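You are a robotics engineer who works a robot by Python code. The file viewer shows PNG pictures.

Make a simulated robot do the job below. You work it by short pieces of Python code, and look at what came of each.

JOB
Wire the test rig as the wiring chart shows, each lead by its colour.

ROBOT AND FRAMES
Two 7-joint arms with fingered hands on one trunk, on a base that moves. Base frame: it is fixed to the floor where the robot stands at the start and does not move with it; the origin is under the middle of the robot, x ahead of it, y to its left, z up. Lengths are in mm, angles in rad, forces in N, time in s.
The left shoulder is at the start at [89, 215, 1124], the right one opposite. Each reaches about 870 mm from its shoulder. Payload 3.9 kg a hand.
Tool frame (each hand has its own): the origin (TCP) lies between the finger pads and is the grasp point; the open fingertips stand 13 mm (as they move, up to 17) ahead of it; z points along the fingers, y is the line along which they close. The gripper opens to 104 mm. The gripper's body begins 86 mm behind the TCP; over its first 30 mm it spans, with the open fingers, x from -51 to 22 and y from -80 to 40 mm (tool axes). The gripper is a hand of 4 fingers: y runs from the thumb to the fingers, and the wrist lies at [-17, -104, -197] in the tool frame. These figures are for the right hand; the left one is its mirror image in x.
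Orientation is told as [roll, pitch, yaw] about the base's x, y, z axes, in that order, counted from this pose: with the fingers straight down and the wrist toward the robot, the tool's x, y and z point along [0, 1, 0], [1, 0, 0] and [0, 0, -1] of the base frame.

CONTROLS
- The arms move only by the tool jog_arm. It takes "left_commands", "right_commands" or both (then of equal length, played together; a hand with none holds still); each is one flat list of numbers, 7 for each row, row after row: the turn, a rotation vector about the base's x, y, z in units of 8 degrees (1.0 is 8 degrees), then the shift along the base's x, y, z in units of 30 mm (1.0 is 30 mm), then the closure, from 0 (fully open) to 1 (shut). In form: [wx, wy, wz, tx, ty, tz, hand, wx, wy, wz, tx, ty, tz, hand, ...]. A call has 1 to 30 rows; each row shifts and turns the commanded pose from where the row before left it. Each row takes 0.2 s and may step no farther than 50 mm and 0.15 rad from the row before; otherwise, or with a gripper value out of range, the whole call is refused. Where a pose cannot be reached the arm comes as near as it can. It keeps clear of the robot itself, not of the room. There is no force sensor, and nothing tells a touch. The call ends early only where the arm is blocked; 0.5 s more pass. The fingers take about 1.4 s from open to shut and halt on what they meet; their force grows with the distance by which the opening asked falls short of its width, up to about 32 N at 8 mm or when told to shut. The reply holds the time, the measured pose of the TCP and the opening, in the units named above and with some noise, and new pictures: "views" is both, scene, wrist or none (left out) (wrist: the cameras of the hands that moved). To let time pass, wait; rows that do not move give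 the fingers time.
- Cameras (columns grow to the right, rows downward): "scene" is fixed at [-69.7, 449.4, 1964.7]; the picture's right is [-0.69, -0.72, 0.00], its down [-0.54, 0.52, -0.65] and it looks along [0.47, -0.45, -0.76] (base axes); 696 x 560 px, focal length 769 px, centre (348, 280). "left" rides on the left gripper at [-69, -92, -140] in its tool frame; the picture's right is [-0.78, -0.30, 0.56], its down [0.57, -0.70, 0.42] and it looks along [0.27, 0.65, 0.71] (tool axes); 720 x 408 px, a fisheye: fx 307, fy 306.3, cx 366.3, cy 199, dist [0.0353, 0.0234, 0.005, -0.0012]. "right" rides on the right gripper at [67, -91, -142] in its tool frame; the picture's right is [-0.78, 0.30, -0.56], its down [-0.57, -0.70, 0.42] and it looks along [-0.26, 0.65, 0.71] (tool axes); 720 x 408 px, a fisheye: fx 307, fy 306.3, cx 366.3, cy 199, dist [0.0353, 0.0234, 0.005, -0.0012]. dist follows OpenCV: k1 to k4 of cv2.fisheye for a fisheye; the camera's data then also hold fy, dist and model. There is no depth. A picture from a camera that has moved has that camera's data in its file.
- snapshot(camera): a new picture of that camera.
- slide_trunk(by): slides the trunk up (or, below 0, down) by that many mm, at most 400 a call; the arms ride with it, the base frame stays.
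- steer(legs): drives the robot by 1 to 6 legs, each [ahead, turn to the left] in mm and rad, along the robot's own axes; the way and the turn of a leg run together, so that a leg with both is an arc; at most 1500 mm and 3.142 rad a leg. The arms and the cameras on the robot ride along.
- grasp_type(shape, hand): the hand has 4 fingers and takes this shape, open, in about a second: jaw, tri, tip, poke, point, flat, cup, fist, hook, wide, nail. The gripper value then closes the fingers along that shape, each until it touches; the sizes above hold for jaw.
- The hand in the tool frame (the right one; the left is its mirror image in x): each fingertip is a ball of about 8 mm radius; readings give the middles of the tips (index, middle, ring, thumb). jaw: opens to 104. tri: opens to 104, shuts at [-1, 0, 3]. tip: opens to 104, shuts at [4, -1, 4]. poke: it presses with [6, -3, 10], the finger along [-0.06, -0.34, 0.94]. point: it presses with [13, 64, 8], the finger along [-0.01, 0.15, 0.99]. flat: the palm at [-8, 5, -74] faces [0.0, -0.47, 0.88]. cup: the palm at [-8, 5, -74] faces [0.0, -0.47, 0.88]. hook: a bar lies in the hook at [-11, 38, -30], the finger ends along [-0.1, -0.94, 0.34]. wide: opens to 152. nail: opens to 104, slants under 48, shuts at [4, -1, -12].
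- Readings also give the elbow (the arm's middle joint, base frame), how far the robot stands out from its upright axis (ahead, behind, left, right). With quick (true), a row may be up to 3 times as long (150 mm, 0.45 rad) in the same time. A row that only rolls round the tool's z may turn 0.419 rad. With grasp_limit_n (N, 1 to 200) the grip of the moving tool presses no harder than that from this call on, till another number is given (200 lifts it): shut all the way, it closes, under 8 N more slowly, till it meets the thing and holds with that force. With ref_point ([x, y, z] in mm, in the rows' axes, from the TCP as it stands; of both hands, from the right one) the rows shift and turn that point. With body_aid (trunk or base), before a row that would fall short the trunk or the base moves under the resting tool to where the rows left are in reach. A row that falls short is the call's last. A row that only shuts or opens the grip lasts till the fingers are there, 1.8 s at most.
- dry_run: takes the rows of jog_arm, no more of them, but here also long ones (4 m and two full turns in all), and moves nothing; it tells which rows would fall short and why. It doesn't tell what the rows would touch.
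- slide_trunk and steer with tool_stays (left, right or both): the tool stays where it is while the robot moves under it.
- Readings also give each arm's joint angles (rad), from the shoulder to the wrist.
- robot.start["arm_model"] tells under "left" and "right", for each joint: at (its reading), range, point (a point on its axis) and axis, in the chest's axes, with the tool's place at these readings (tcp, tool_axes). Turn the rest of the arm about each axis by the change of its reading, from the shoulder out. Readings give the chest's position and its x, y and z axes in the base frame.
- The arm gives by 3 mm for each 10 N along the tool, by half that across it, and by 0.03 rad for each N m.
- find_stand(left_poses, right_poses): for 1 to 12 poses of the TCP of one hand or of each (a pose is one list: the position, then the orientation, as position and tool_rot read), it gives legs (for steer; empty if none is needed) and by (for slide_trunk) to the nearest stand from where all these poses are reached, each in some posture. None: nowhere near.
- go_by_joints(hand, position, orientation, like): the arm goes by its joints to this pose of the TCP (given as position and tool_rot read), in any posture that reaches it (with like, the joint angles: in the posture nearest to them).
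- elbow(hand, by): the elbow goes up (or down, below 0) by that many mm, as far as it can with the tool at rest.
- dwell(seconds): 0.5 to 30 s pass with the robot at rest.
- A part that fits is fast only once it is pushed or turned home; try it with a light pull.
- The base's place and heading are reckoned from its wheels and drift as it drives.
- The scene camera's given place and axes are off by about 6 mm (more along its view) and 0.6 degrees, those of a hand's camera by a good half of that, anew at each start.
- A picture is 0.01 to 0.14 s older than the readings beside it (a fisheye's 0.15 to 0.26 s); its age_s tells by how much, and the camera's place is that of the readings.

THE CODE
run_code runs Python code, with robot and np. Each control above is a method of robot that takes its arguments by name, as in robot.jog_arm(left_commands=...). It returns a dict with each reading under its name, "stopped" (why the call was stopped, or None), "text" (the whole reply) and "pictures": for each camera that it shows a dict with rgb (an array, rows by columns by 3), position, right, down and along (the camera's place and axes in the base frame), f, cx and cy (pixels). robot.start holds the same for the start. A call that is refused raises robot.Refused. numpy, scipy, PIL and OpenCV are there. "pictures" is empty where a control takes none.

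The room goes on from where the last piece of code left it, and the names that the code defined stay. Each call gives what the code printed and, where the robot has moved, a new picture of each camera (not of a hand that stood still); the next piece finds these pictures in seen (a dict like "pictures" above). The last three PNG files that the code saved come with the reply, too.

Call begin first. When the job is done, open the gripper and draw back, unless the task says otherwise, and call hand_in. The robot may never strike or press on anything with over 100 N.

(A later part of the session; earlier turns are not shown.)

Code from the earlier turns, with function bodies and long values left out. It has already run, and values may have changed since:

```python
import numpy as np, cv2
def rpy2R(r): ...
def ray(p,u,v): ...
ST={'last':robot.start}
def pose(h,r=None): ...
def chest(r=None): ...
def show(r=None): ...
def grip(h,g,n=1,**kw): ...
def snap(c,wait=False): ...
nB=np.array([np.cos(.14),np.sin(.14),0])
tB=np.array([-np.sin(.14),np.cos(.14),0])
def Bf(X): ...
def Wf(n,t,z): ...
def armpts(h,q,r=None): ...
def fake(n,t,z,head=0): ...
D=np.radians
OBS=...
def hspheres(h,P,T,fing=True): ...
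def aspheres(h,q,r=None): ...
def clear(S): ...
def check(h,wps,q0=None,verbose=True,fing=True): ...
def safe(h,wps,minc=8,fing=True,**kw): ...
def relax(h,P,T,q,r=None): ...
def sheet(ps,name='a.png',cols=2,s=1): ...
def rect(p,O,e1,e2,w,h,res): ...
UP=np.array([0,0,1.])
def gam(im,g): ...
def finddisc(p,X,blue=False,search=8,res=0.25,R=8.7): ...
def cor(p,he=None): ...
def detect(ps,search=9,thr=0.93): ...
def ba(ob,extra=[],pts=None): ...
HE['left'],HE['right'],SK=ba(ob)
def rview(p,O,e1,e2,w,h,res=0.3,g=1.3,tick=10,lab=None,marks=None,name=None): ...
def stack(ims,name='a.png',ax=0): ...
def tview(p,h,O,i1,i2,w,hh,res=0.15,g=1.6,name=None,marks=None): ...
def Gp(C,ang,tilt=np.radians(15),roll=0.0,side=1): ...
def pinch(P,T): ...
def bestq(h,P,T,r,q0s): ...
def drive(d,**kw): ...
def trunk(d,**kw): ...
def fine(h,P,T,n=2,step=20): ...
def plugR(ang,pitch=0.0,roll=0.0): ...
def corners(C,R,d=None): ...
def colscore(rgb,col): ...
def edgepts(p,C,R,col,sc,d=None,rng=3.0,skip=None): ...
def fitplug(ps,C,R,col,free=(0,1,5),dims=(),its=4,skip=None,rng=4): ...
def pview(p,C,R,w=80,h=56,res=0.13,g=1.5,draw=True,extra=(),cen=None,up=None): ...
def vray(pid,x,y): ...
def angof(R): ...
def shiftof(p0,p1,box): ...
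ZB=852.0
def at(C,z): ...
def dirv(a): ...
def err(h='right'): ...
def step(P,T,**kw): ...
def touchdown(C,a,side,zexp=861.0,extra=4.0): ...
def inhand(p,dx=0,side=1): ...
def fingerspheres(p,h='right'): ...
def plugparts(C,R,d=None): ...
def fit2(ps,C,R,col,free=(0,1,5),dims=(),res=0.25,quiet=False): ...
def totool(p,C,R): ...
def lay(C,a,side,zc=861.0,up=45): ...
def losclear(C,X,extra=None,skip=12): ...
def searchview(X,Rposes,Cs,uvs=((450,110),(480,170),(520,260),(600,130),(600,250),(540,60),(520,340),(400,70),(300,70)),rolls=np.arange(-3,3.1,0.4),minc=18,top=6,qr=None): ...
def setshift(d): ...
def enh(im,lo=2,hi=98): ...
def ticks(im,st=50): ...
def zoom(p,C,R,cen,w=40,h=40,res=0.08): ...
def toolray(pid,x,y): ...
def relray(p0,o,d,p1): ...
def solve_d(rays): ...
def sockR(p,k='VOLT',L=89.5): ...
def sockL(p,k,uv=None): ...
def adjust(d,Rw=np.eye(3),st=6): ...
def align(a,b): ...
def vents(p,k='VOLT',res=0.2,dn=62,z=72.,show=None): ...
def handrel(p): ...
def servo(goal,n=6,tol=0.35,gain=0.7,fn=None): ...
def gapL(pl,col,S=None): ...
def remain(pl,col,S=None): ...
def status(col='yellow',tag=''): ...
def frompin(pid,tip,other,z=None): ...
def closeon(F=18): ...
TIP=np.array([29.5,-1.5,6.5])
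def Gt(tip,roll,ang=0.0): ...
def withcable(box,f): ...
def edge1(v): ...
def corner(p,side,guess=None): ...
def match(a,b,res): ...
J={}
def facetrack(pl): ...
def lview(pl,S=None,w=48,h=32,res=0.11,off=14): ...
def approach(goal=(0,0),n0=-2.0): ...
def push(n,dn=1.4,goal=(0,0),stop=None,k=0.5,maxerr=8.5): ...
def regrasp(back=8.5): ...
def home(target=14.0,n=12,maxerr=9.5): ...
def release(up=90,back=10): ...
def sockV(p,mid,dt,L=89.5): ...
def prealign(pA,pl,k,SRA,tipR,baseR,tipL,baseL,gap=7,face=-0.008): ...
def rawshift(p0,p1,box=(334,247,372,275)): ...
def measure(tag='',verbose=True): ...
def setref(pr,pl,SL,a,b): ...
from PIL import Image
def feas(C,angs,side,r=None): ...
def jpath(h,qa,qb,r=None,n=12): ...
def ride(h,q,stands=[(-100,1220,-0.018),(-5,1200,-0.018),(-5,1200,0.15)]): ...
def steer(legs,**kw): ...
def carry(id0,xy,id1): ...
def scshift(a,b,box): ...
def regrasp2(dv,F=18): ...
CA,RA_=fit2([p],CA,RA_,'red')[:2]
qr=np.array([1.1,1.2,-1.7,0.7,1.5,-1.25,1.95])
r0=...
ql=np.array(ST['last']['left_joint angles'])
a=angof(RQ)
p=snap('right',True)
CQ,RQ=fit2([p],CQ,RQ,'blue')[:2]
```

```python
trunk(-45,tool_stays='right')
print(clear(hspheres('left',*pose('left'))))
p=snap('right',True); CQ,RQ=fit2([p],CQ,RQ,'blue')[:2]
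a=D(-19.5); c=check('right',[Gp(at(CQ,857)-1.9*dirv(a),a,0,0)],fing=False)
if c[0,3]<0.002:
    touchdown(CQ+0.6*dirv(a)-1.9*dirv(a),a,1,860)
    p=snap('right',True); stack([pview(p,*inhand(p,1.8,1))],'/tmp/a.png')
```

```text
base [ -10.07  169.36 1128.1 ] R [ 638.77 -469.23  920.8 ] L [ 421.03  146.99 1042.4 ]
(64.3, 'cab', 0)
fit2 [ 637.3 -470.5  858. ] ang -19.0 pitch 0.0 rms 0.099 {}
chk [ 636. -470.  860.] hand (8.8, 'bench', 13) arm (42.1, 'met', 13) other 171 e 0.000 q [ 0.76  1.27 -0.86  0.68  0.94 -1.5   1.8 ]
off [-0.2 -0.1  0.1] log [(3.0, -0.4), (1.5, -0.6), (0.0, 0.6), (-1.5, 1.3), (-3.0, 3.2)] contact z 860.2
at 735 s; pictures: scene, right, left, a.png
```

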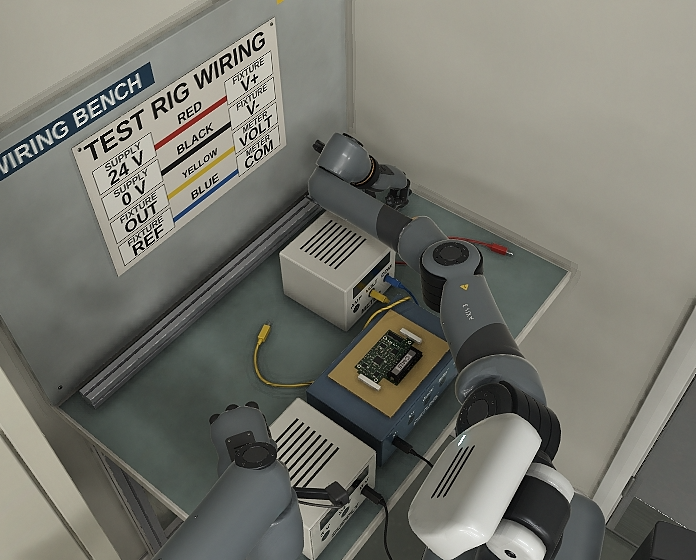

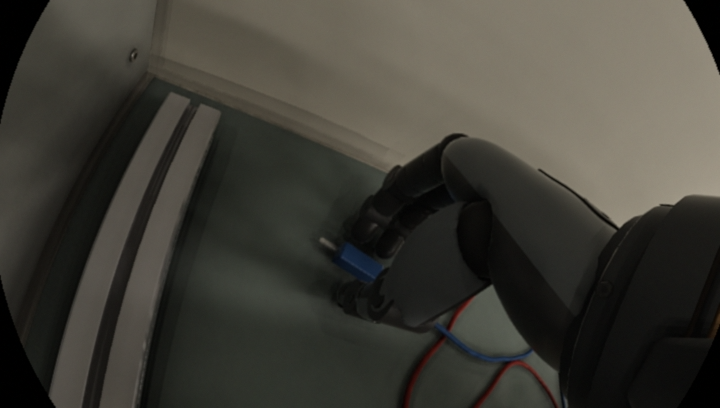

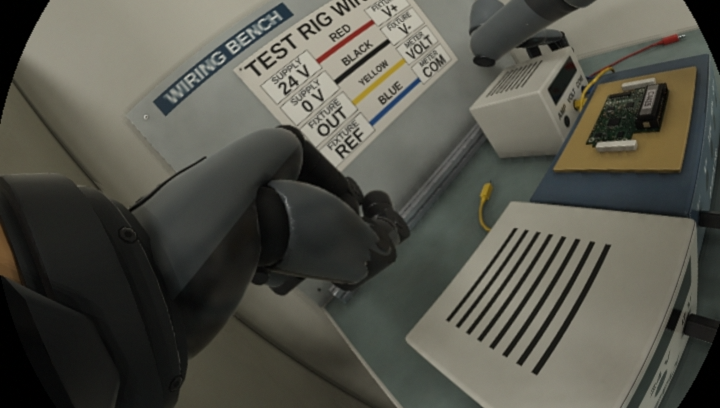

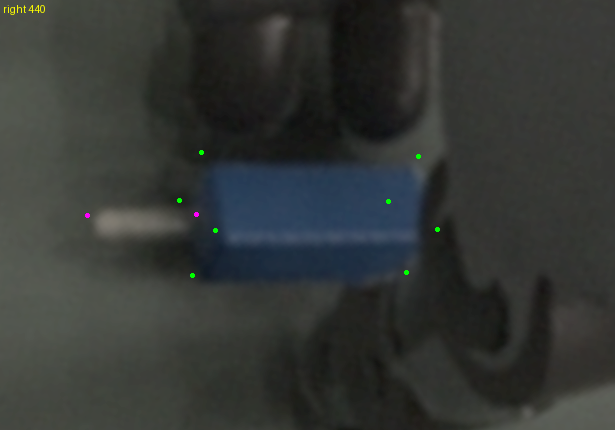

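```python
closeon()
p=snap('right',True); stack([pview(p,*inhand(p,1.8,1))],'/tmp/a.png')
safe('right',[Gp(Wf(600,-465,935),D(-15),0,0)],step=20)
trunk(90,tool_stays='right')
safe('right',[Gp(Wf(550,-455,990),D(-10),0,0),Gp(Wf(490,-445,1040),D(-5),0,0)],step=20)
```

```text
right grip 1.0 w 7.2 tips [[7.9, 13.2, 3.5], [-11.5, 12.4, 4.0], [-30.1, -7.3, -56.6], [-0.6, -11.9, 2.9]]
right grip 1.0 w 7.5 tips [[8.4, 12.1, 4.0], [-11.3, 11.3, 4.0], [-29.4, -6.3, -63.1], [0.2, -11.0, 2.9]]
chk [ 601. -465.  938.] hand (51.0, 'bench', 19) arm (90.7, 'met', 12) other 184 e 0.000 q [ 0.49  1.6  -0.64  1.17  1.08 -1.61  1.85]
right at [ 657.4 -377.8  939.8] err [-2.51 -0.97  1.5 ] rerr [-0.    0.   -0.01] w 7.2 q [0.501, 1.607, -0.675, 1.169, 1.086, -1.604, 1.869]
base [  -9.64  168.8  1223.7 ] R [ 598.61 -464.68  938.9 ] L [ 420.66  146.53 1132.  ]
chk [ 551. -455.  993.] hand (72.3, 'wall', 17) arm (137.9, 'met', 14) other 198 e 0.000 q [ 0.12  1.89 -0.63  1.51  1.31 -1.32  2.02]
chk [ 491. -445. 1043.] hand (82.3, 'wall', 17) arm (184.3, 'wall', 14) other 197 e 0.000 q [ 0.06  2.35 -0.84  1.83  1.59 -0.99  2.01]
right at [ 548.4 -372.6 1043.6] err [ 0.2  -0.38  0.3 ] rerr [ 0.  0. -0.] w 6.9 q [0.11, 2.334, -0.864, 1.824, 1.58, -1.018, 2.005]
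at 746 s; pictures: scene, right, left, a.png
```

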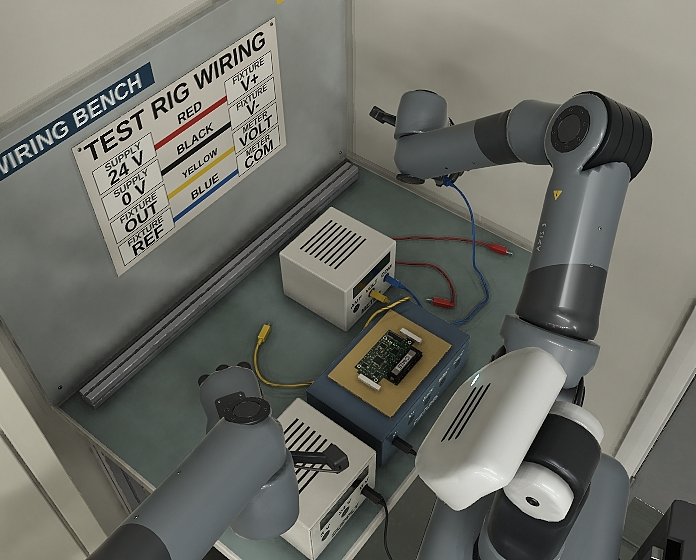

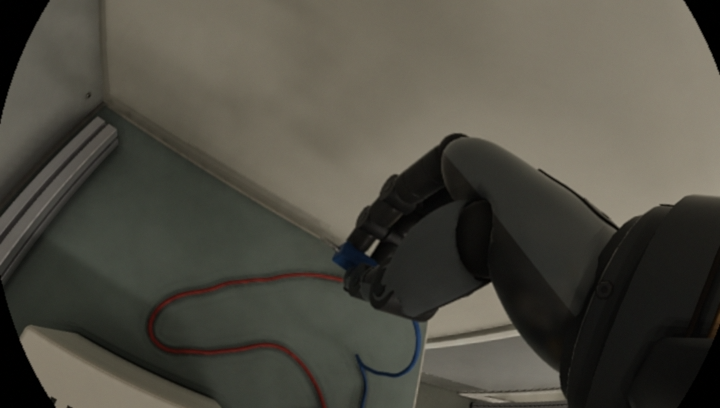

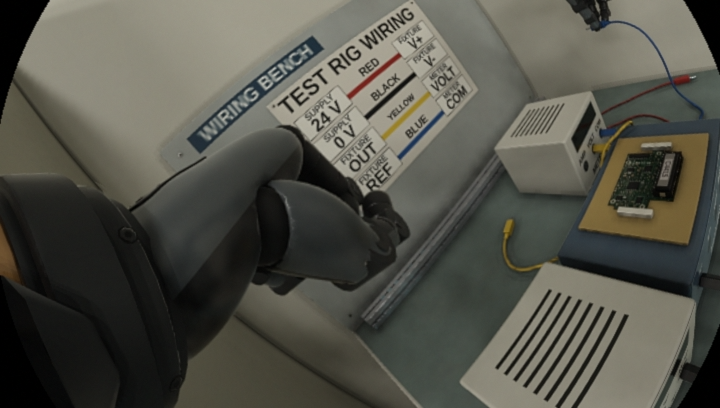

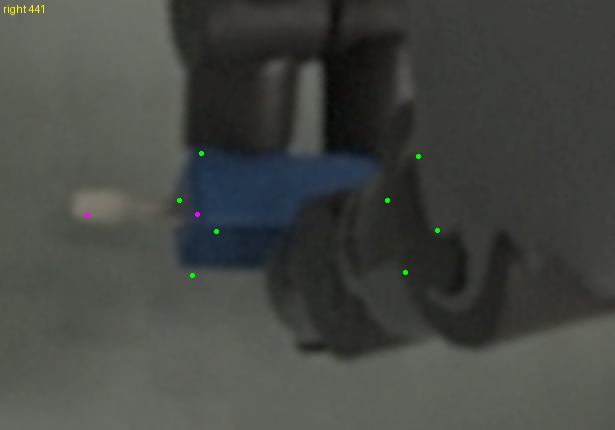

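```python
steer([[-95,-0.29]],tool_stays='right')
trunk(75,tool_stays='right')
safe('right',[Gp(Wf(470,-430,1030),0.0,0,0)],step=20)
drive(-128)
trunk(55,tool_stays='right')
show()
```

```text
None
base [-107.4   156.62 1221.1 ] [-128.4, 144.7, 0.118] R [ 483.02 -451.52 1044.  ] L [ 296.14    8.16 1131.5 ]
base [-106.96  156.15 1296.2 ] R [ 482.72 -451.48 1043.9 ] L [ 296.84    8.86 1206.4 ]
chk [ 471. -430. 1033.] hand (93.1, 'wall', 11) arm (192.4, 'wall', 4) other 169 e 0.000 q [ 0.67  1.22 -0.72  1.38  0.74 -1.61  1.8 ]
right at [ 525.6 -361.5 1034.7] err [-0.7  -1.42  1.4 ] rerr [ 0. -0.  0.] w 6.8 q [0.665, 1.225, -0.709, 1.386, 0.738, -1.613, 1.794]
base [-236.78  157.89 1295.8 ] [-254.1, 121.2, 0.125] R [ 340.05 -427.64 1035.1 ] L [ 166.43   10.78 1206.2 ]
base [-237.06  158.83 1348.9 ] R [ 339.53 -427.06 1035.1 ] L [ 167.28   11.77 1262.  ]
left [164.0, 35.0, 1262.0] [0.001, -0.491, -0.699] w 0.0 fist q [2.119, 0.909, -1.592, 2.267, -2.367, 0.756, -1.501] elb [6.4, 468.7, 1550.5]
right [395.8, -375.5, 1035.1] [0.001, 0.003, -1.428] w 6.8 tri q [0.627, 1.161, -0.756, 1.321, 0.693, -1.524, 1.834] elb [18.9, -309.3, 1269.2]
t 758.9 base [-254.1, 121.2, 0.125] chest [-256.9, 124.2, 1348.9]
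at 759 s; pictures: scene, right, left
```

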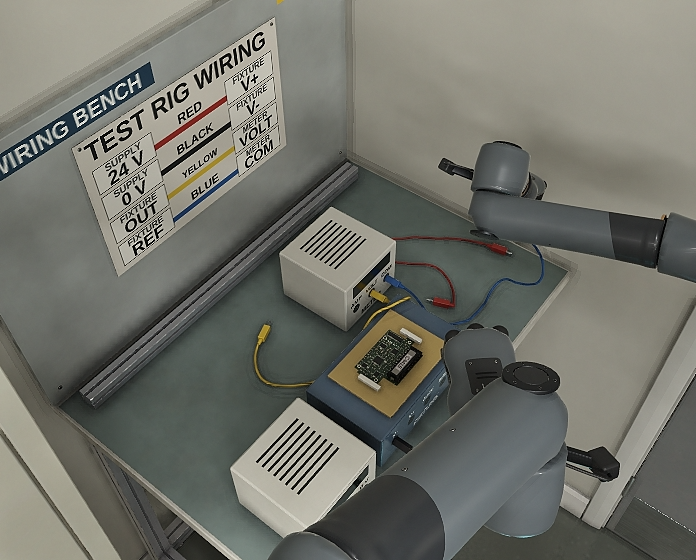

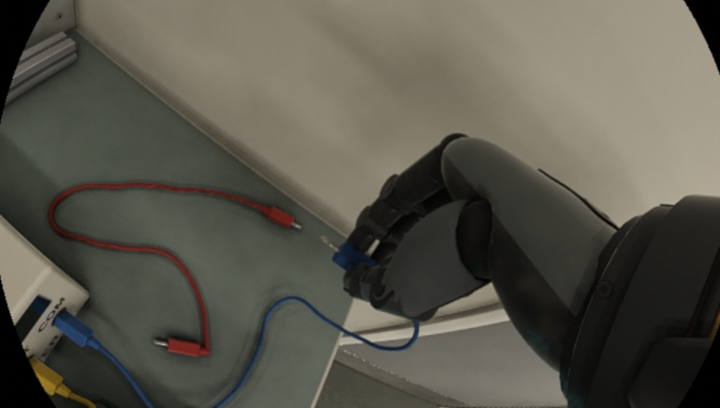

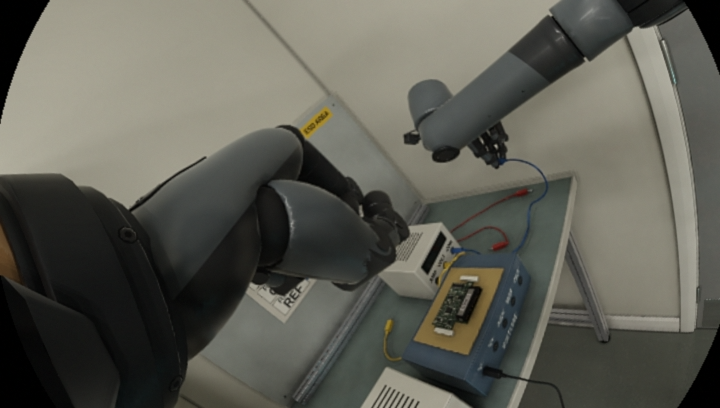

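```python
S=SK['REF']; RO=D(33)
BLK=([180,-55,630],[262,80,905])
Rp=[Gt(S-75*nB,RO),Gt(S-8*nB,RO),Gt(S+8*nB,RO)]
n0,t0,z0=Bf(S); print(n0,t0,z0)
check('right',[Gp(Wf(240,-380,1010),0.0,0,D(10)),Gt(S-85*nB-60*tB+60*UP,RO),Rp[0],Rp[2]])
Cs=[Wf(n0+dn,t0+dt,z0+dz) for dn in(-60,-100,-140) for dt in (130,170) for dz in (50,80,120)]
res=withcable(BLK,lambda: searchview(S,Rp,Cs,top=10))
for x in res: print(x)
```

```text
298.4934144495609 -176.8867038412003 892.6738052488573
chk [ 241. -381. 1013.] hand (114.2, 'wall', 11) arm (162.8, 'wall', 4) other 178 e 0.000 q [ 0.21  1.43 -0.53  1.8   0.92 -1.47  2.01]
chk [ 184. -244.  958.] hand (92.9, 'fix', 19) arm (159.9, 'wall', 4) other 195 e 0.000 q [-0.05  1.42 -0.4   2.05  1.15 -1.29  2.12]
chk [ 194. -184.  898.] hand (46.5, 'bench', 19) arm (164.7, 'wall', 4) other 174 e 0.000 q [ 0.08  1.19 -0.61  1.98  0.93 -1.32  2.23]
chk [ 277. -184.  898.] hand (-0.4, 'fix', 17) arm (125.1, 'pcb2', 14) other 175 e 0.000 q [ 0.34  1.02 -0.69  1.69  0.96 -1.39  2.12]
[ 158.   -7. 1013.] 251 0.56 0.29 (600, 130) -1.8 [ 120. -116.  873.] [ 0.85  0.15 -1.5   1.29 -2.43  0.56 -0.14]
[ 198.   -7. 1013.] 231 0.43 0.30 (600, 130) -2.2 [ 127. -138.  910.] [ 0.85  0.15 -1.48  1.17 -1.73  0.43 -0.57]
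[ 238.   -7. 1013.] 217 0.28 0.30 (600, 130) -2.6 [ 144. -149.  951.] [ 0.81  0.14 -1.39  1.1  -1.24  0.58 -0.85]
(array([134.94, -97.84, 873.18]), array([[-0.96,  0.21,  0.17],
       [-0.1 ,  0.3 , -0.95],
       [-0.25, -0.93, -0.26]]))
(array([ 145.26, -118.62,  909.75]), array([[-0.98, -0.08,  0.16],
       [-0.17,  0.1 , -0.98],
       [ 0.06, -0.99, -0.11]]))
(array([ 163.21, -127.  ,  951.28]), array([[-0.91, -0.37,  0.16],
       [-0.16, -0.05, -0.99],
       [ 0.38, -0.93, -0.01]]))
at 759 s; pictures: none, as the robot has not moved
```

```python
safe('right',[Gp(Wf(240,-380,1010),0.0,0,D(10)),Gt(S-85*nB-60*tB+60*UP,RO),Rp[0]],step=22)
PL=res[0]
from scipy.spatial.transform import Rotation as Rot, Slerp
def mid(T0,T1,s): return Slerp([0,1],Rot.from_matrix([T0,T1]))(s).as_matrix()
T0=pose('left')[1]
wl=[(Wf(130,30,1080),mid(T0,PL[1],0.5)),(Wf(110,-50,950),PL[1]),PL]
withcable(BLK,lambda: check('left',wl))
```

```text
chk [ 241. -381. 1013.] hand (114.2, 'wall', 11) arm (162.8, 'wall', 4) other 178 e 0.000 q [ 0.21  1.43 -0.53  1.8   0.92 -1.47  2.01]
chk [ 184. -244.  958.] hand (92.9, 'fix', 19) arm (159.9, 'wall', 4) other 195 e 0.000 q [-0.05  1.42 -0.4   2.05  1.15 -1.29  2.12]
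chk [ 194. -184.  898.] hand (46.5, 'bench', 19) arm (164.7, 'wall', 4) other 174 e 0.000 q [ 0.08  1.19 -0.61  1.98  0.93 -1.32  2.23]
right at [ 217.1 -155.4  897.7] err [-0.29 -0.15 -0.28] rerr [-0. -0.  0.] w 6.5 q [0.073, 1.187, -0.607, 1.983, 0.927, -1.326, 2.224]
chk [ 130.   30. 1080.] hand (160.1, 'sup', 13) arm (161.0, 'cab', 4) other 143 e 0.001 q [ 1.46  0.76 -1.56  2.23 -2.53  0.98 -0.62]
chk [110. -50. 950.] hand (45.9, 'cable', 17) arm (160.9, 'cab', 4) other 136 e 0.001 q [ 0.89  0.46 -1.44  1.75 -2.44  0.72 -0.05]
chk [ 120. -116.  873.] hand (30.1, 'cable', 6) arm (105.2, 'cable', 14) other 81 e 0.000 q [ 0.85  0.15 -1.5   1.29 -2.43  0.56 -0.14]
at 763 s; pictures: scene, right
```

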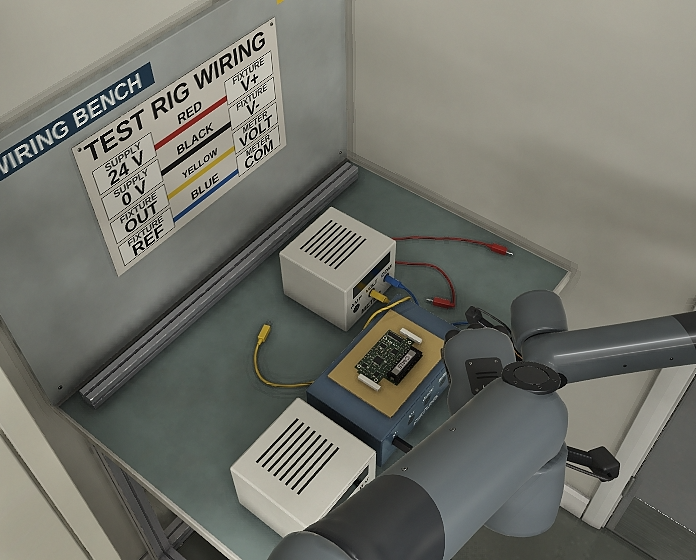

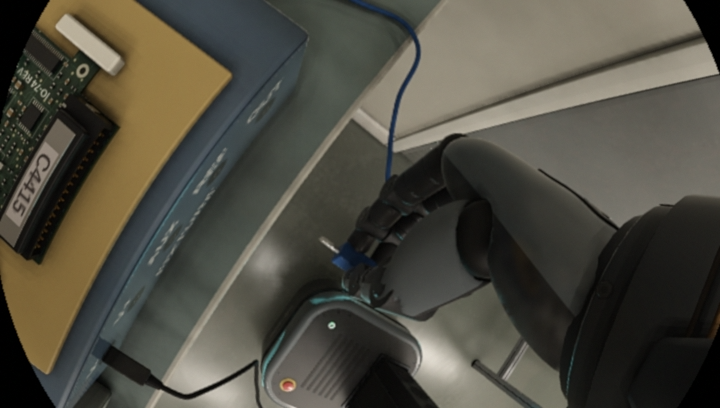

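```python
safe('right',[Gt(S-120*nB,RO)],step=20)
pS=snap('right',True)
i1=rview(cor(pS),S-22*tB,-tB,-UP,130,70,res=0.14,tick=5,g=1.6)
cS=corner(pS,-1); print('corner',Bf(cS))
for k in ['AUX','REF','OUT']:
    fd=finddisc(cor(pS),SK[k],True,10); print(k,fd)
    if fd is not None:
        o,d=ray(cor(pS),*fd[0]); print(Bf(o+d*((SK[k][2]-o[2])/d[2])), Bf(o+d*((SK[k]-o)@nB)/(d@nB)))
safe('right',[Gt(S-60*nB,RO)],step=20)
withcable(BLK,lambda: safe('left',wl))
pA=snap('right',True); pl=snap('left')
print('corner',Bf(corner(pA,-1,cS)), 'SL',Bf(sockL(pl,'REF')))
stack([i1],'/tmp/a.png')
Cn,Rn=inhand(pA,1.8,1); tip0=pose('right')[0]+pose('right')[1]@TIP
stack([zoom(pA,Cn,Rn,tip0-8*nB),zoom(pl,Cn,Rn,tip0-8*nB,w=48,h=40)],'/tmp/b.png',1)
```

```text
chk [ 149. -184.  898.] hand (65.7, 'bench', 19) arm (172.2, 'wall', 4) other 174 e 0.000 q [-0.08  1.28 -0.56  2.12  0.9  -1.26  2.28]
right at [ 172.5 -161.5  898.7] err [-0.33  0.02  0.72] rerr [ 0. -0.  0.] w 6.4 q [-0.089, 1.278, -0.553, 2.121, 0.895, -1.267, 2.279]
corner [ 305.06 -217.6   938.66]
AUX (array([113.  , 190.52]), 0.9617537260055542, array([313.46, -86.6 , 883.98]))
[ 294.55 -132.18  892.66] [ 298.31 -129.5   883.98]
REF None
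OUT None
chk [ 209. -184.  898.] hand (36.7, 'bench', 19) arm (162.0, 'fix', 14) other 174 e 0.000 q [ 0.12  1.16 -0.62  1.94  0.94 -1.35  2.2 ]
right at [ 234.4 -153.8  897.3] err [ 2.16 -0.65 -0.68] rerr [0. 0. 0.] w 6.4 q [0.129, 1.152, -0.625, 1.929, 0.935, -1.344, 2.203]
chk [ 130.   30. 1080.] hand (160.1, 'sup', 13) arm (161.6, 'cab', 4) other 146 e 0.001 q [ 1.46  0.76 -1.56  2.23 -2.54  0.98 -0.62]
chk [110. -50. 950.] hand (45.9, 'cable', 17) arm (161.8, 'cab', 4) other 145 e 0.001 q [ 0.88  0.46 -1.44  1.74 -2.44  0.72 -0.05]
chk [ 120. -116.  873.] hand (30.1, 'cable', 6) arm (105.1, 'cable', 14) other 91 e 0.000 q [ 0.85  0.15 -1.5   1.28 -2.43  0.55 -0.15]
left at [135.1 -99.8 871. ] err [ 0.16 -1.96 -2.18] rerr [-0.  0. -0.] w 0.0 q [0.841, 0.147, -1.499, 1.271, -2.423, 0.543, -0.159]
corner [ 305.99 -216.45  938.66] SL [ 295.06 -178.21  890.52]
at 772 s; pictures: scene, right, left, a.png, b.png
```

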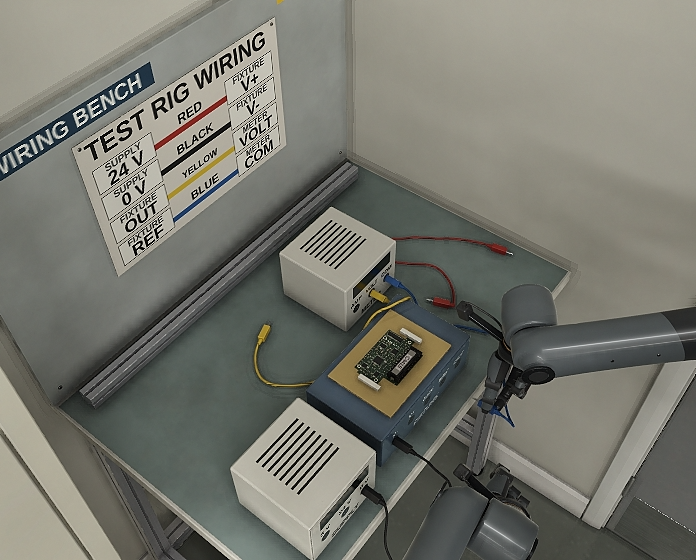

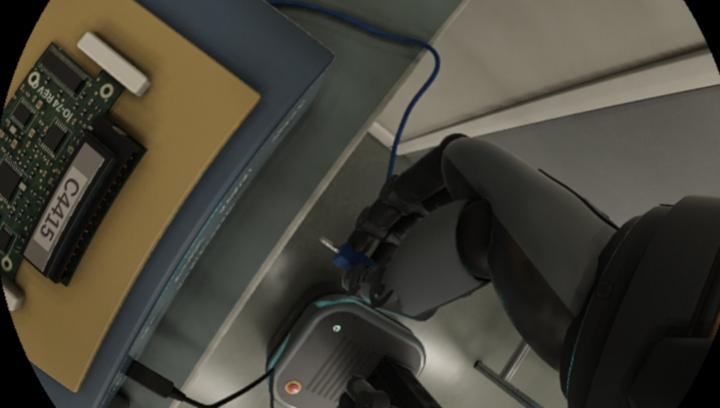

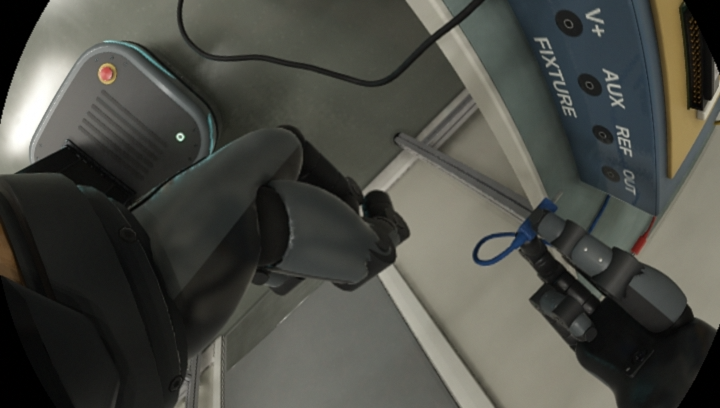

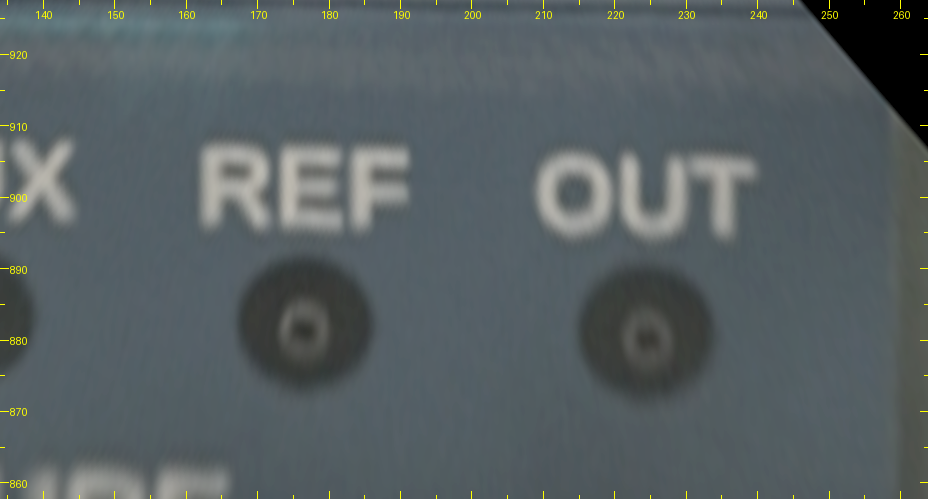

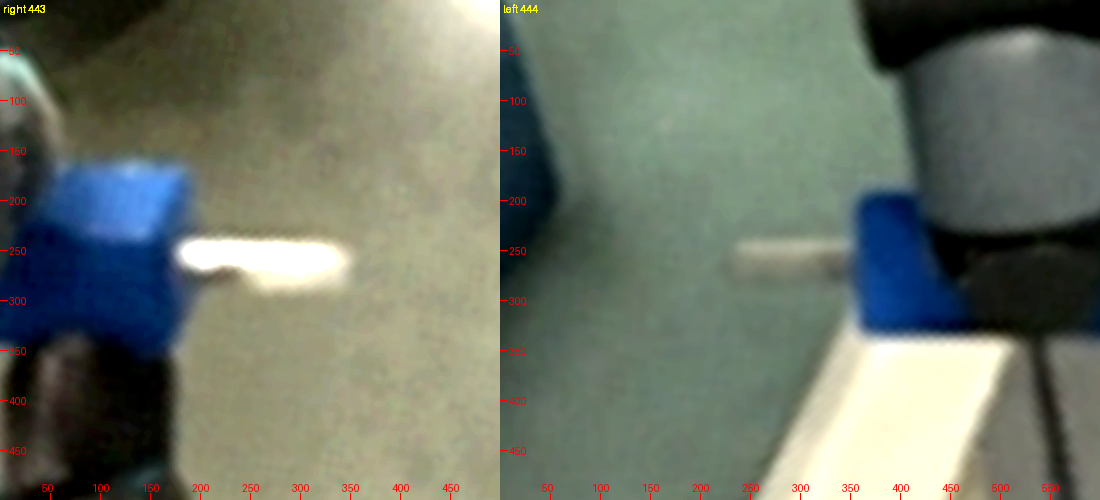

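```python
def sockfrom(p,X,z=892.7):
    o=np.array(cor(p)['position']); d=X-o; return o+d*(z-o[2])/d[2]
SR0=sockfrom(pS,Wf(Bf(S)[0],-176.7,882.3)); offc=SR0-cS; OUT0=sockfrom(pS,Wf(Bf(SK['OUT'])[0],-224.4,881.2)); offOUT=OUT0-cS
print(Bf(SR0),Bf(OUT0),Bf(offc),Bf(offOUT))
cA=corner(pA,-1,cS); SRA=cA+offc
setshift(Bf(SRA)-(Bf(S)-np.array([1.2,-7.3,0]))); S=SK['REF']; print(Bf(S),Bf(sockL(pl,'REF')))
J.clear(); J['sockR']=(lambda cA,offc: (lambda p: corner(p,-1,cA)+offc))(cA,offc)
tipR=(350,263)
prealign(pA,pl,'REF',SRA,tipR,(178,261),(228,261),(360,261))
pr=snap('right',True); pl=snap('left'); SL=sockL(pl,'REF'); print(Bf(SL),Bf(J['sockR'](pr)))
stack([lview(pl,SL,res=0.08,h=40)],'/tmp/a.png')
```

```text
[ 294.03 -177.27  892.7 ] [ 293.74 -222.12  892.7 ] [-11.04  40.33 -45.96] [-11.32  -4.52 -45.96]
[ 294.96 -176.12  892.7 ] [ 293.66 -176.48  891.68]
tip [-54.49  -3.11   0.6 ] [0.17, 0.17] dir [ 1.   -0.01 -0.01] in tool [30.07 -1.93  8.51]
[ 293.72 -176.26  891.42] [ 295.24 -176.88  892.7 ]
at 774 s; pictures: scene, right, a.png
```

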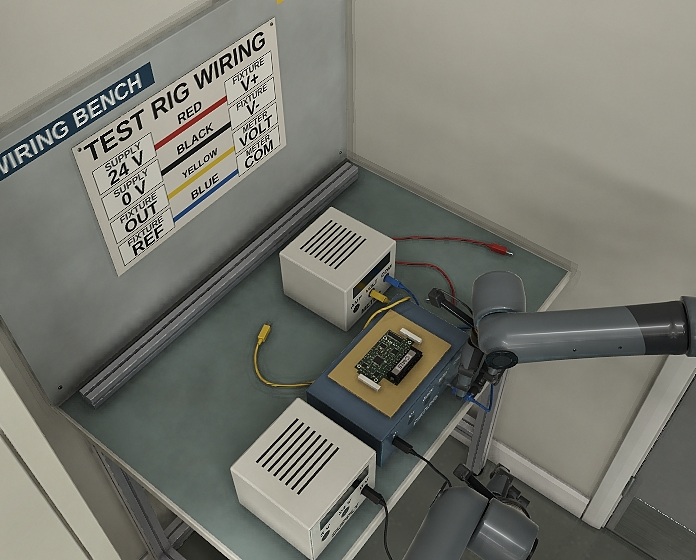

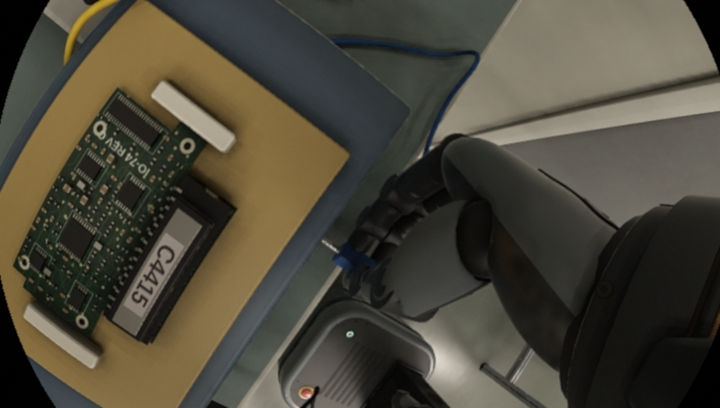

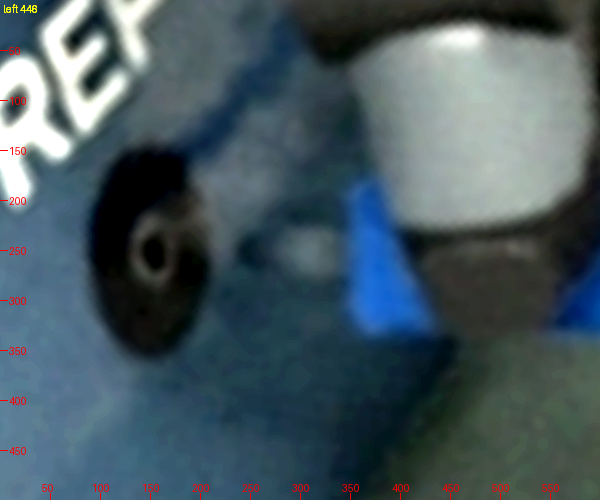

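```python
J['F']=Wf(-27.5,9,8); J['Fw']=(14,15)
setref(pr,pl,SL,relray(pA,*toolray(pA['id'],*tipR)[:2],pr),vray(pl['id'],233,254))
approach()
pl2=snap('left'); i1=lview(pl2,facetrack(pl2),res=0.08,h=40)
push(4,maxerr=3.5)
if J['plugn']>1.8: push(7,stop=7.0,maxerr=5.5)
pl2=snap('left'); stack([i1,lview(pl2,facetrack(pl2),res=0.08,h=40)],'/tmp/a.png',1)
```

```text
tip from socket [-7.86 -0.12 -0.27] res [-0.22  0.34 -0.05 -0.52]
a0 hand [-7.8 -0.1 -0.3] zR -0.3 plug n -7.9 (1.00) err [0.1 0.6 0.2]
a1 hand [-3.8 -0.1 -0.5] zR -0.0 plug n -4.1 (0.99) err [-0.3 -0.3 -0.2]
a2 hand [-2.9 -0.  -0.2] zR -0.5 plug n -2.7 (0.99) err [ 0.7  0.2 -1. ]
p0 hand [-0.9 -0.2 -0.4] zR -0.6 plug n -1.1 (0.99) err [ 0.4 -0.7 -0.8]
p1 hand [0.9 0.8 0.1] zR 0.0 plug n 1.5 (0.99) err [-0.4  1.5  0.6]
p2 hand [1.9 0.6 0.3] zR 0.6 plug n 2.7 (0.99) err [ 0.3  1.9 -0.4]
p3 hand [2.4 0.3 0.6] zR 1.1 plug n 2.8 (0.99) err [-1.  -0.2 -0.9]
p0 hand [ 3.3 -0.2  0.5] zR 0.6 plug n 3.0 (0.99) err [-1.1  0.3  0.6]
p1 hand [4.6 0.2 0.4] zR 1.4 plug n 3.6 (0.99) err [-1.2  0.7 -0. ]
p2 hand [ 5.1  0.  -0.1] zR -0.2 plug n 4.6 (0.99) err [-2.3  0.4  0.7]
p3 hand [7.  0.1 0.2] zR 0.0 plug n 7.6 (0.98) err [-2.4  0.5  0.7]
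at 784 s; pictures: scene, right, a.png
```

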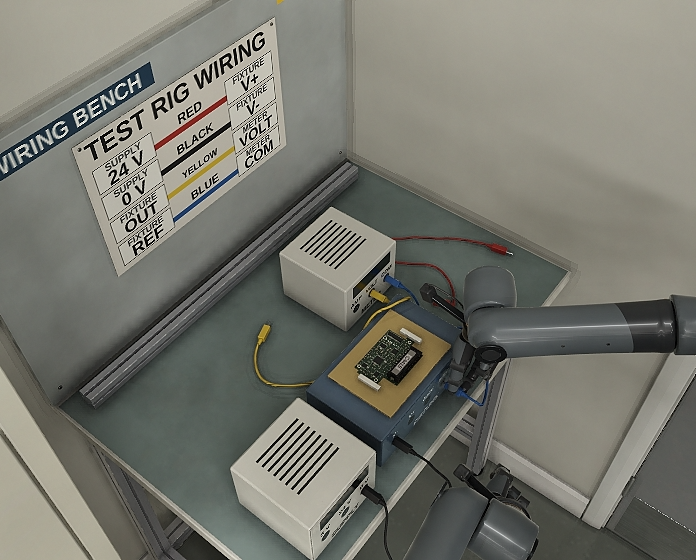

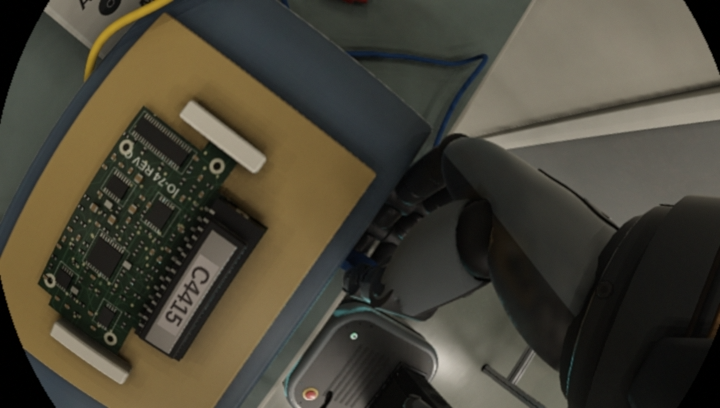

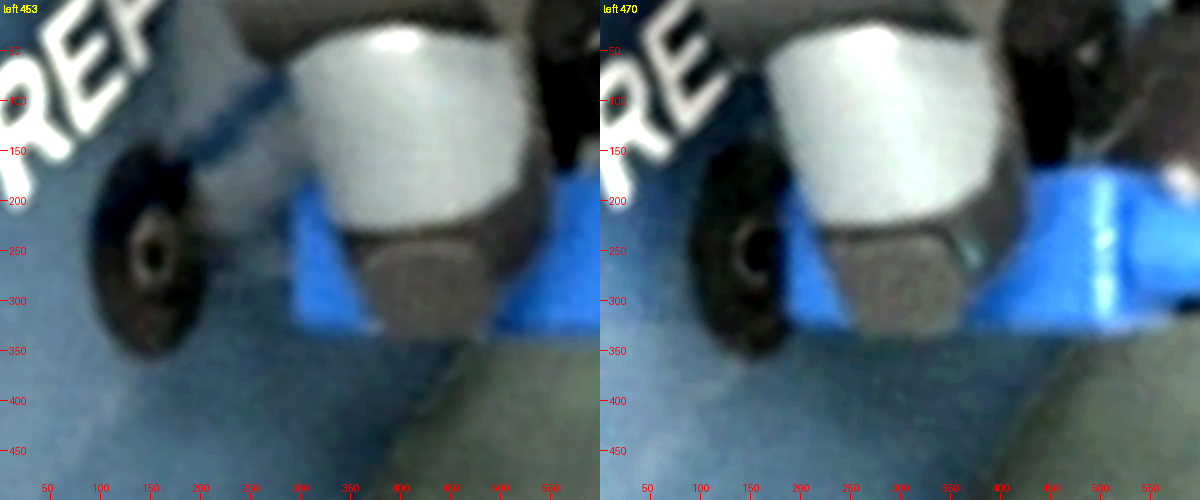

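```python
regrasp(back=7.0)
pl2=snap('left'); i1=lview(pl2,facetrack(pl2),res=0.08,h=40)
ok=home(maxerr=8.5); print(ok)
pl2=snap('left'); stack([i1,lview(pl2,facetrack(pl2),res=0.08,h=40)],'/tmp/a.png',1)
```

```text
eased hand [ 6.4  0.1 -0.1] zR -0.5 plug n 7.5 (0.97) err [-0.3  0.4  0.6]
right grip 1.0 w 6.1 tips [[8.5, 11.4, 4.0], [-10.6, 10.3, 4.5], [-30.1, -5.1, -64.5], [1.6, -11.9, 3.4]]
right grip 0.81 w 18.4 tips [[8.4, 17.5, 3.8], [-11.6, 17.9, 3.7], [-30.1, -7.3, -53.9], [0.5, -18.8, 2.8]]
open [-0.6  1.  -1.9]
open [-1.   1.8 -1.7]
right grip 1.0 w 6.4 tips [[7.9, 12.5, 3.6], [-10.7, 9.9, 4.5], [-30.2, -7.3, -60.5], [-0.1, -11.6, 2.5]]
right grip 1.0 w 4.7 tips [[7.9, 12.5, 3.6], [-11.1, 9.8, 3.7], [-29.7, -5.4, -63.1], [0.4, -11.0, 3.4]]
regripped; plug is ahead of the hand reading by 7.4 [-0.9  1.8 -1.6]
h0 hand [-0.6  2.4 -1.5] zR -1.9 plug n -0.7 (0.99) err [-2.1 -0.6  0.7]
h1 hand [-0.   2.4 -2. ] zR -2.2 plug n -0.4 (0.99) err [-3.1 -0.5  0.2]
h2 hand [ 0.5  2.7 -2.1] zR -2.2 plug n -0.1 (0.99) err [-3.8 -0.7 -0.3]
h3 hand [ 1.1  1.6 -2.1] zR -3.1 plug n 0.6 (0.99) err [-3.5  0.6  0.3]
h4 hand [ 2.1  1.9 -1.9] zR -2.2 plug n 0.9 (0.99) err [-5.2 -0.2 -0.2]
h5 hand [ 2.9  1.2 -1.3] zR -2.3 plug n 1.8 (0.99) err [-5.6 -0.5  0.1]
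h6 hand [ 3.1  1.4 -1.7] zR -2.7 plug n 2.1 (0.99) err [-6.9 -0.6 -0.1]
h7 hand [ 5.1  0.9 -1.7] zR -2.9 plug n 4.1 (0.99) err [-7.5  0.6 -0.6]
h8 hand [ 6.9  0.8 -2. ] zR -3.3 plug n 6.3 (0.99) err [-5.7 -0.6 -1.5]
h9 hand [ 7.1  1.1 -2. ] zR -3.3 plug n 6.4 (0.99) err [-7.1 -0.7 -1.7]
h10 hand [ 7.5  1.5 -1.7] zR -2.3 plug n 6.2 (0.99) err [-8.5 -1.8 -1.9]
bottomed at 13.5, push 9.2
True
at 803 s; pictures: scene, a.png
```

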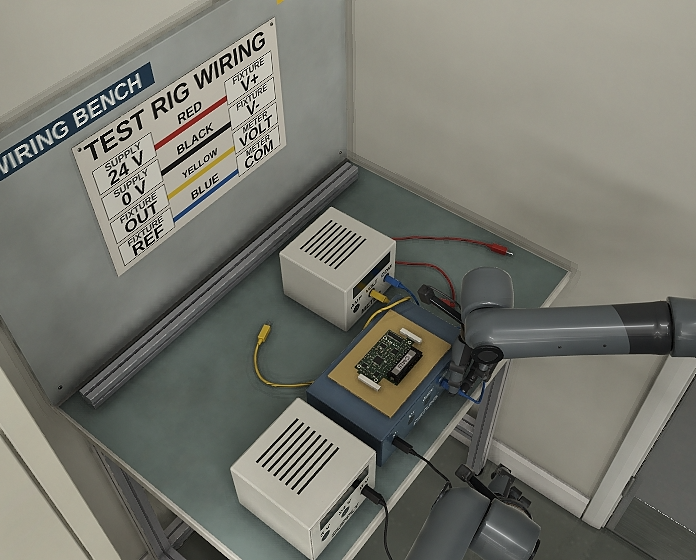

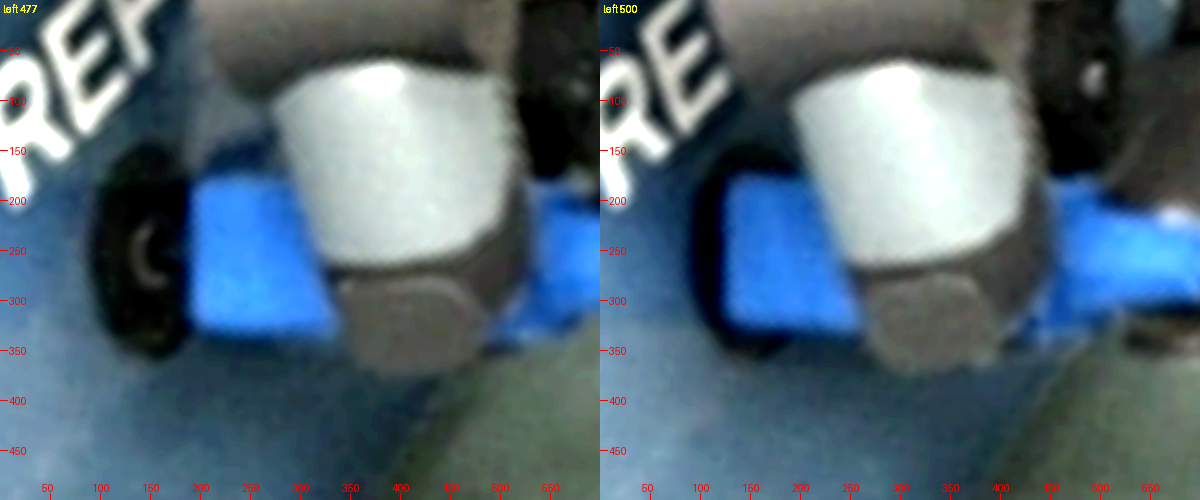

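```python
release()
pl2=snap('left'); Image.fromarray(pl2['rgb'][0:300,440:720]).resize((840,900),Image.LANCZOS).save('/tmp/l.png')
```

```text
relaxed hand [ 6.2  2.4 -1. ] zR -1.9 plug n 6.1 (0.99) err [-1.1 -0.6 -0.5]
pull hand [ 5.6  2.5 -1. ] zR -2.2 plug n 6.1 (0.99) err [ 0.4 -0.3 -0.5]
right grip 1.0 w 4.3 tips [[8.2, 13.3, 3.9], [-11.1, 10.1, 4.3], [-30.2, -4.1, -64.2], [0.0, -11.0, 2.6]]
right grip 0.79 w 20.3 tips [[7.1, 19.6, 4.1], [-10.9, 19.1, 4.2], [-30.4, -7.2, -54.1], [0.6, -20.0, 1.8]]
at 811 s; pictures: scene, right, l.png
```

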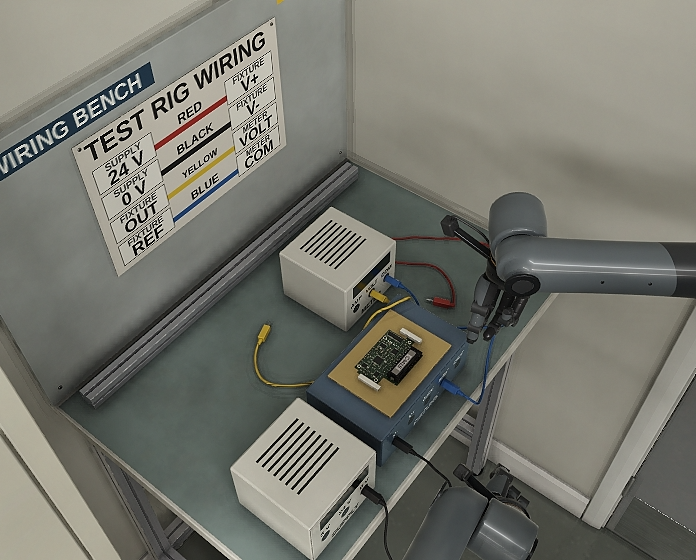

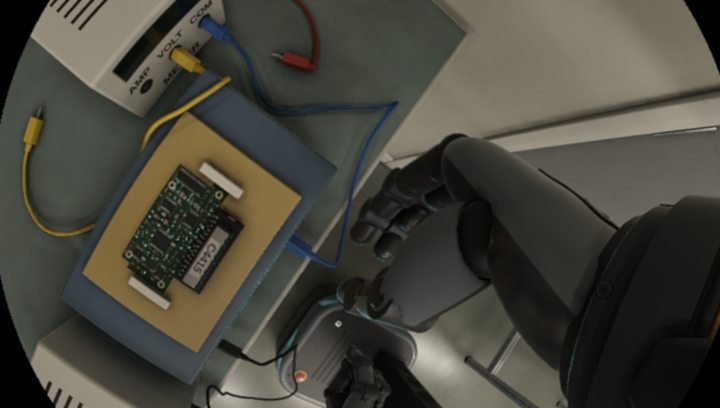

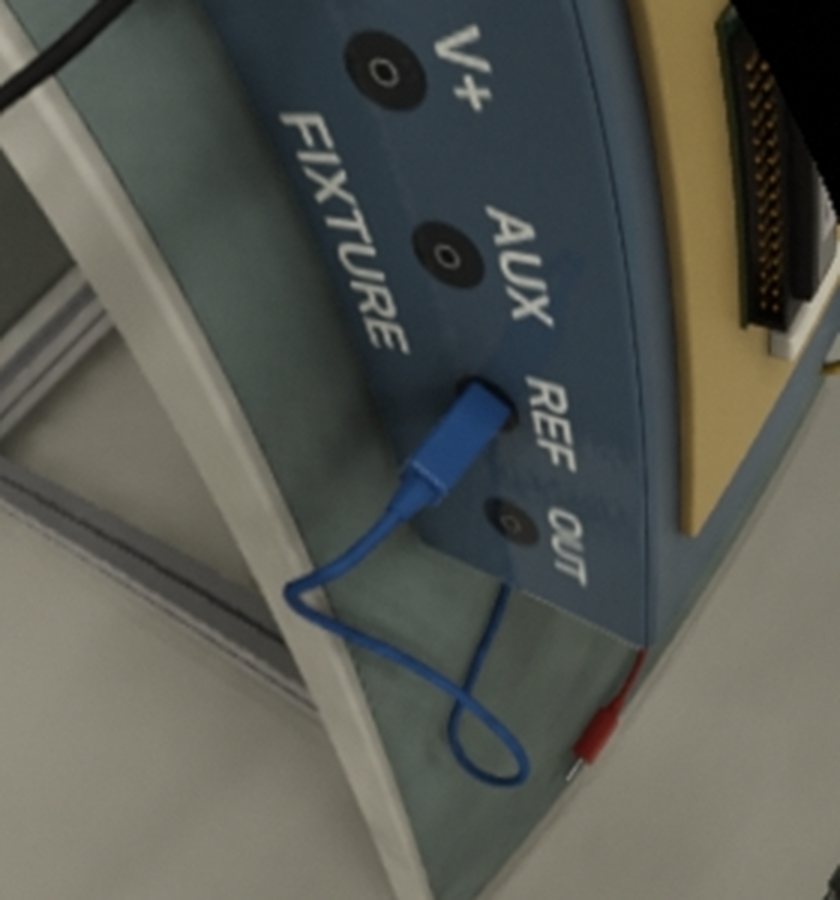

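```python
withcable(BLK,lambda: safe('left',[(Wf(105,-50,950),PL[1]),(Wf(110,40,1060),mid(T0,PL[1],0.7))]))
safe('right',[Gp(Wf(280,-330,1030),D(10),0,D(10)),Gp(Wf(350,-350,990),D(20),0,0)])
p=snap('right',True)
CA,RA_=fit2([p],Wf(404,-340,ZB+6),plugR(D(22)),'red')[:2]; a=angof(RA_)
stack([pview(p,CA,RA_)],'/tmp/a.png')
qr=np.array(ST['last']['right_joint angles']); n_,t_,z_=Bf(chest()[0]); print(n_,t_,z_)
for z in (1350,1280,1220):
    r0=fake(n_,t_,z,-0.015); print(z,bestq('right',*Gp(at(CA,857),a,0,0),r0,[qr]))
r0=fake(n_,t_,1480,-0.015)
for pos,ang,ro in [((400,-400,1430),0,0),((400,-400,1430),0,33),((400,-400,1430),20,45),((380,-380,1430),30,60)]:
    P,T=Gp(Wf(*pos),D(ang),0,D(ro)); b=bestq('right',P,T,r0,[qr]); print(pos,ang,ro,b,None if b is None else (clear(aspheres('right',b[1],r0)),clear(hspheres('right',P,T))))
```

```text
chk [105. -50. 950.] hand (33.1, 'cable', 6) arm (118.5, 'cable', 14) other 189 e 0.000 q [ 0.87  0.46 -1.44  1.76 -2.46  0.73 -0.04]
chk [ 110.   40. 1060.] hand (54.3, 'cable', 17) arm (175.9, 'cab', 9) other 208 e 0.000 q [ 1.24  0.82 -1.48  2.24 -2.45  0.93 -0.38]
left at [ 102.5   53.9 1059.4] err [-0.84 -1.06 -0.6 ] rerr [ 0. -0. -0.] w 0.0 q [1.246, 0.808, -1.489, 2.234, -2.464, 0.937, -0.367]
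chk [ 281. -330. 1033.] hand (76.5, 'fix', 19) arm (169.6, 'wall', 4) other 266 e 0.000 q [ 0.37  1.36 -0.61  1.82  0.88 -1.52  1.91]
chk [ 351. -350.  993.] hand (86.4, 'fix', 22) arm (175.6, 'wall', 4) other 251 e 0.000 q [ 0.54  1.16 -0.81  1.52  0.59 -1.37  1.77]
right at [ 398.7 -294.1  992.6] err [ 2.49  3.21 -0.7 ] rerr [ 0.  0. -0.] w 20.9 q [0.538, 1.141, -0.799, 1.51, 0.588, -1.384, 1.754]
Traceback (most recent call last):
  File "code181", line 4, in <module>
    CA,RA_=fit2([p],Wf(404,-340,ZB+6),plugR(D(22)),'red')[:2]; a=angof(RA_)
           ~~~~^^^^^^^^^^^^^^^^^^^^^^^^^^^^^^^^^^^^^^^^^^
ValueError: dictionary update sequence element #0 has length 3; 2 is required
at 816 s; pictures: scene, right, left
```

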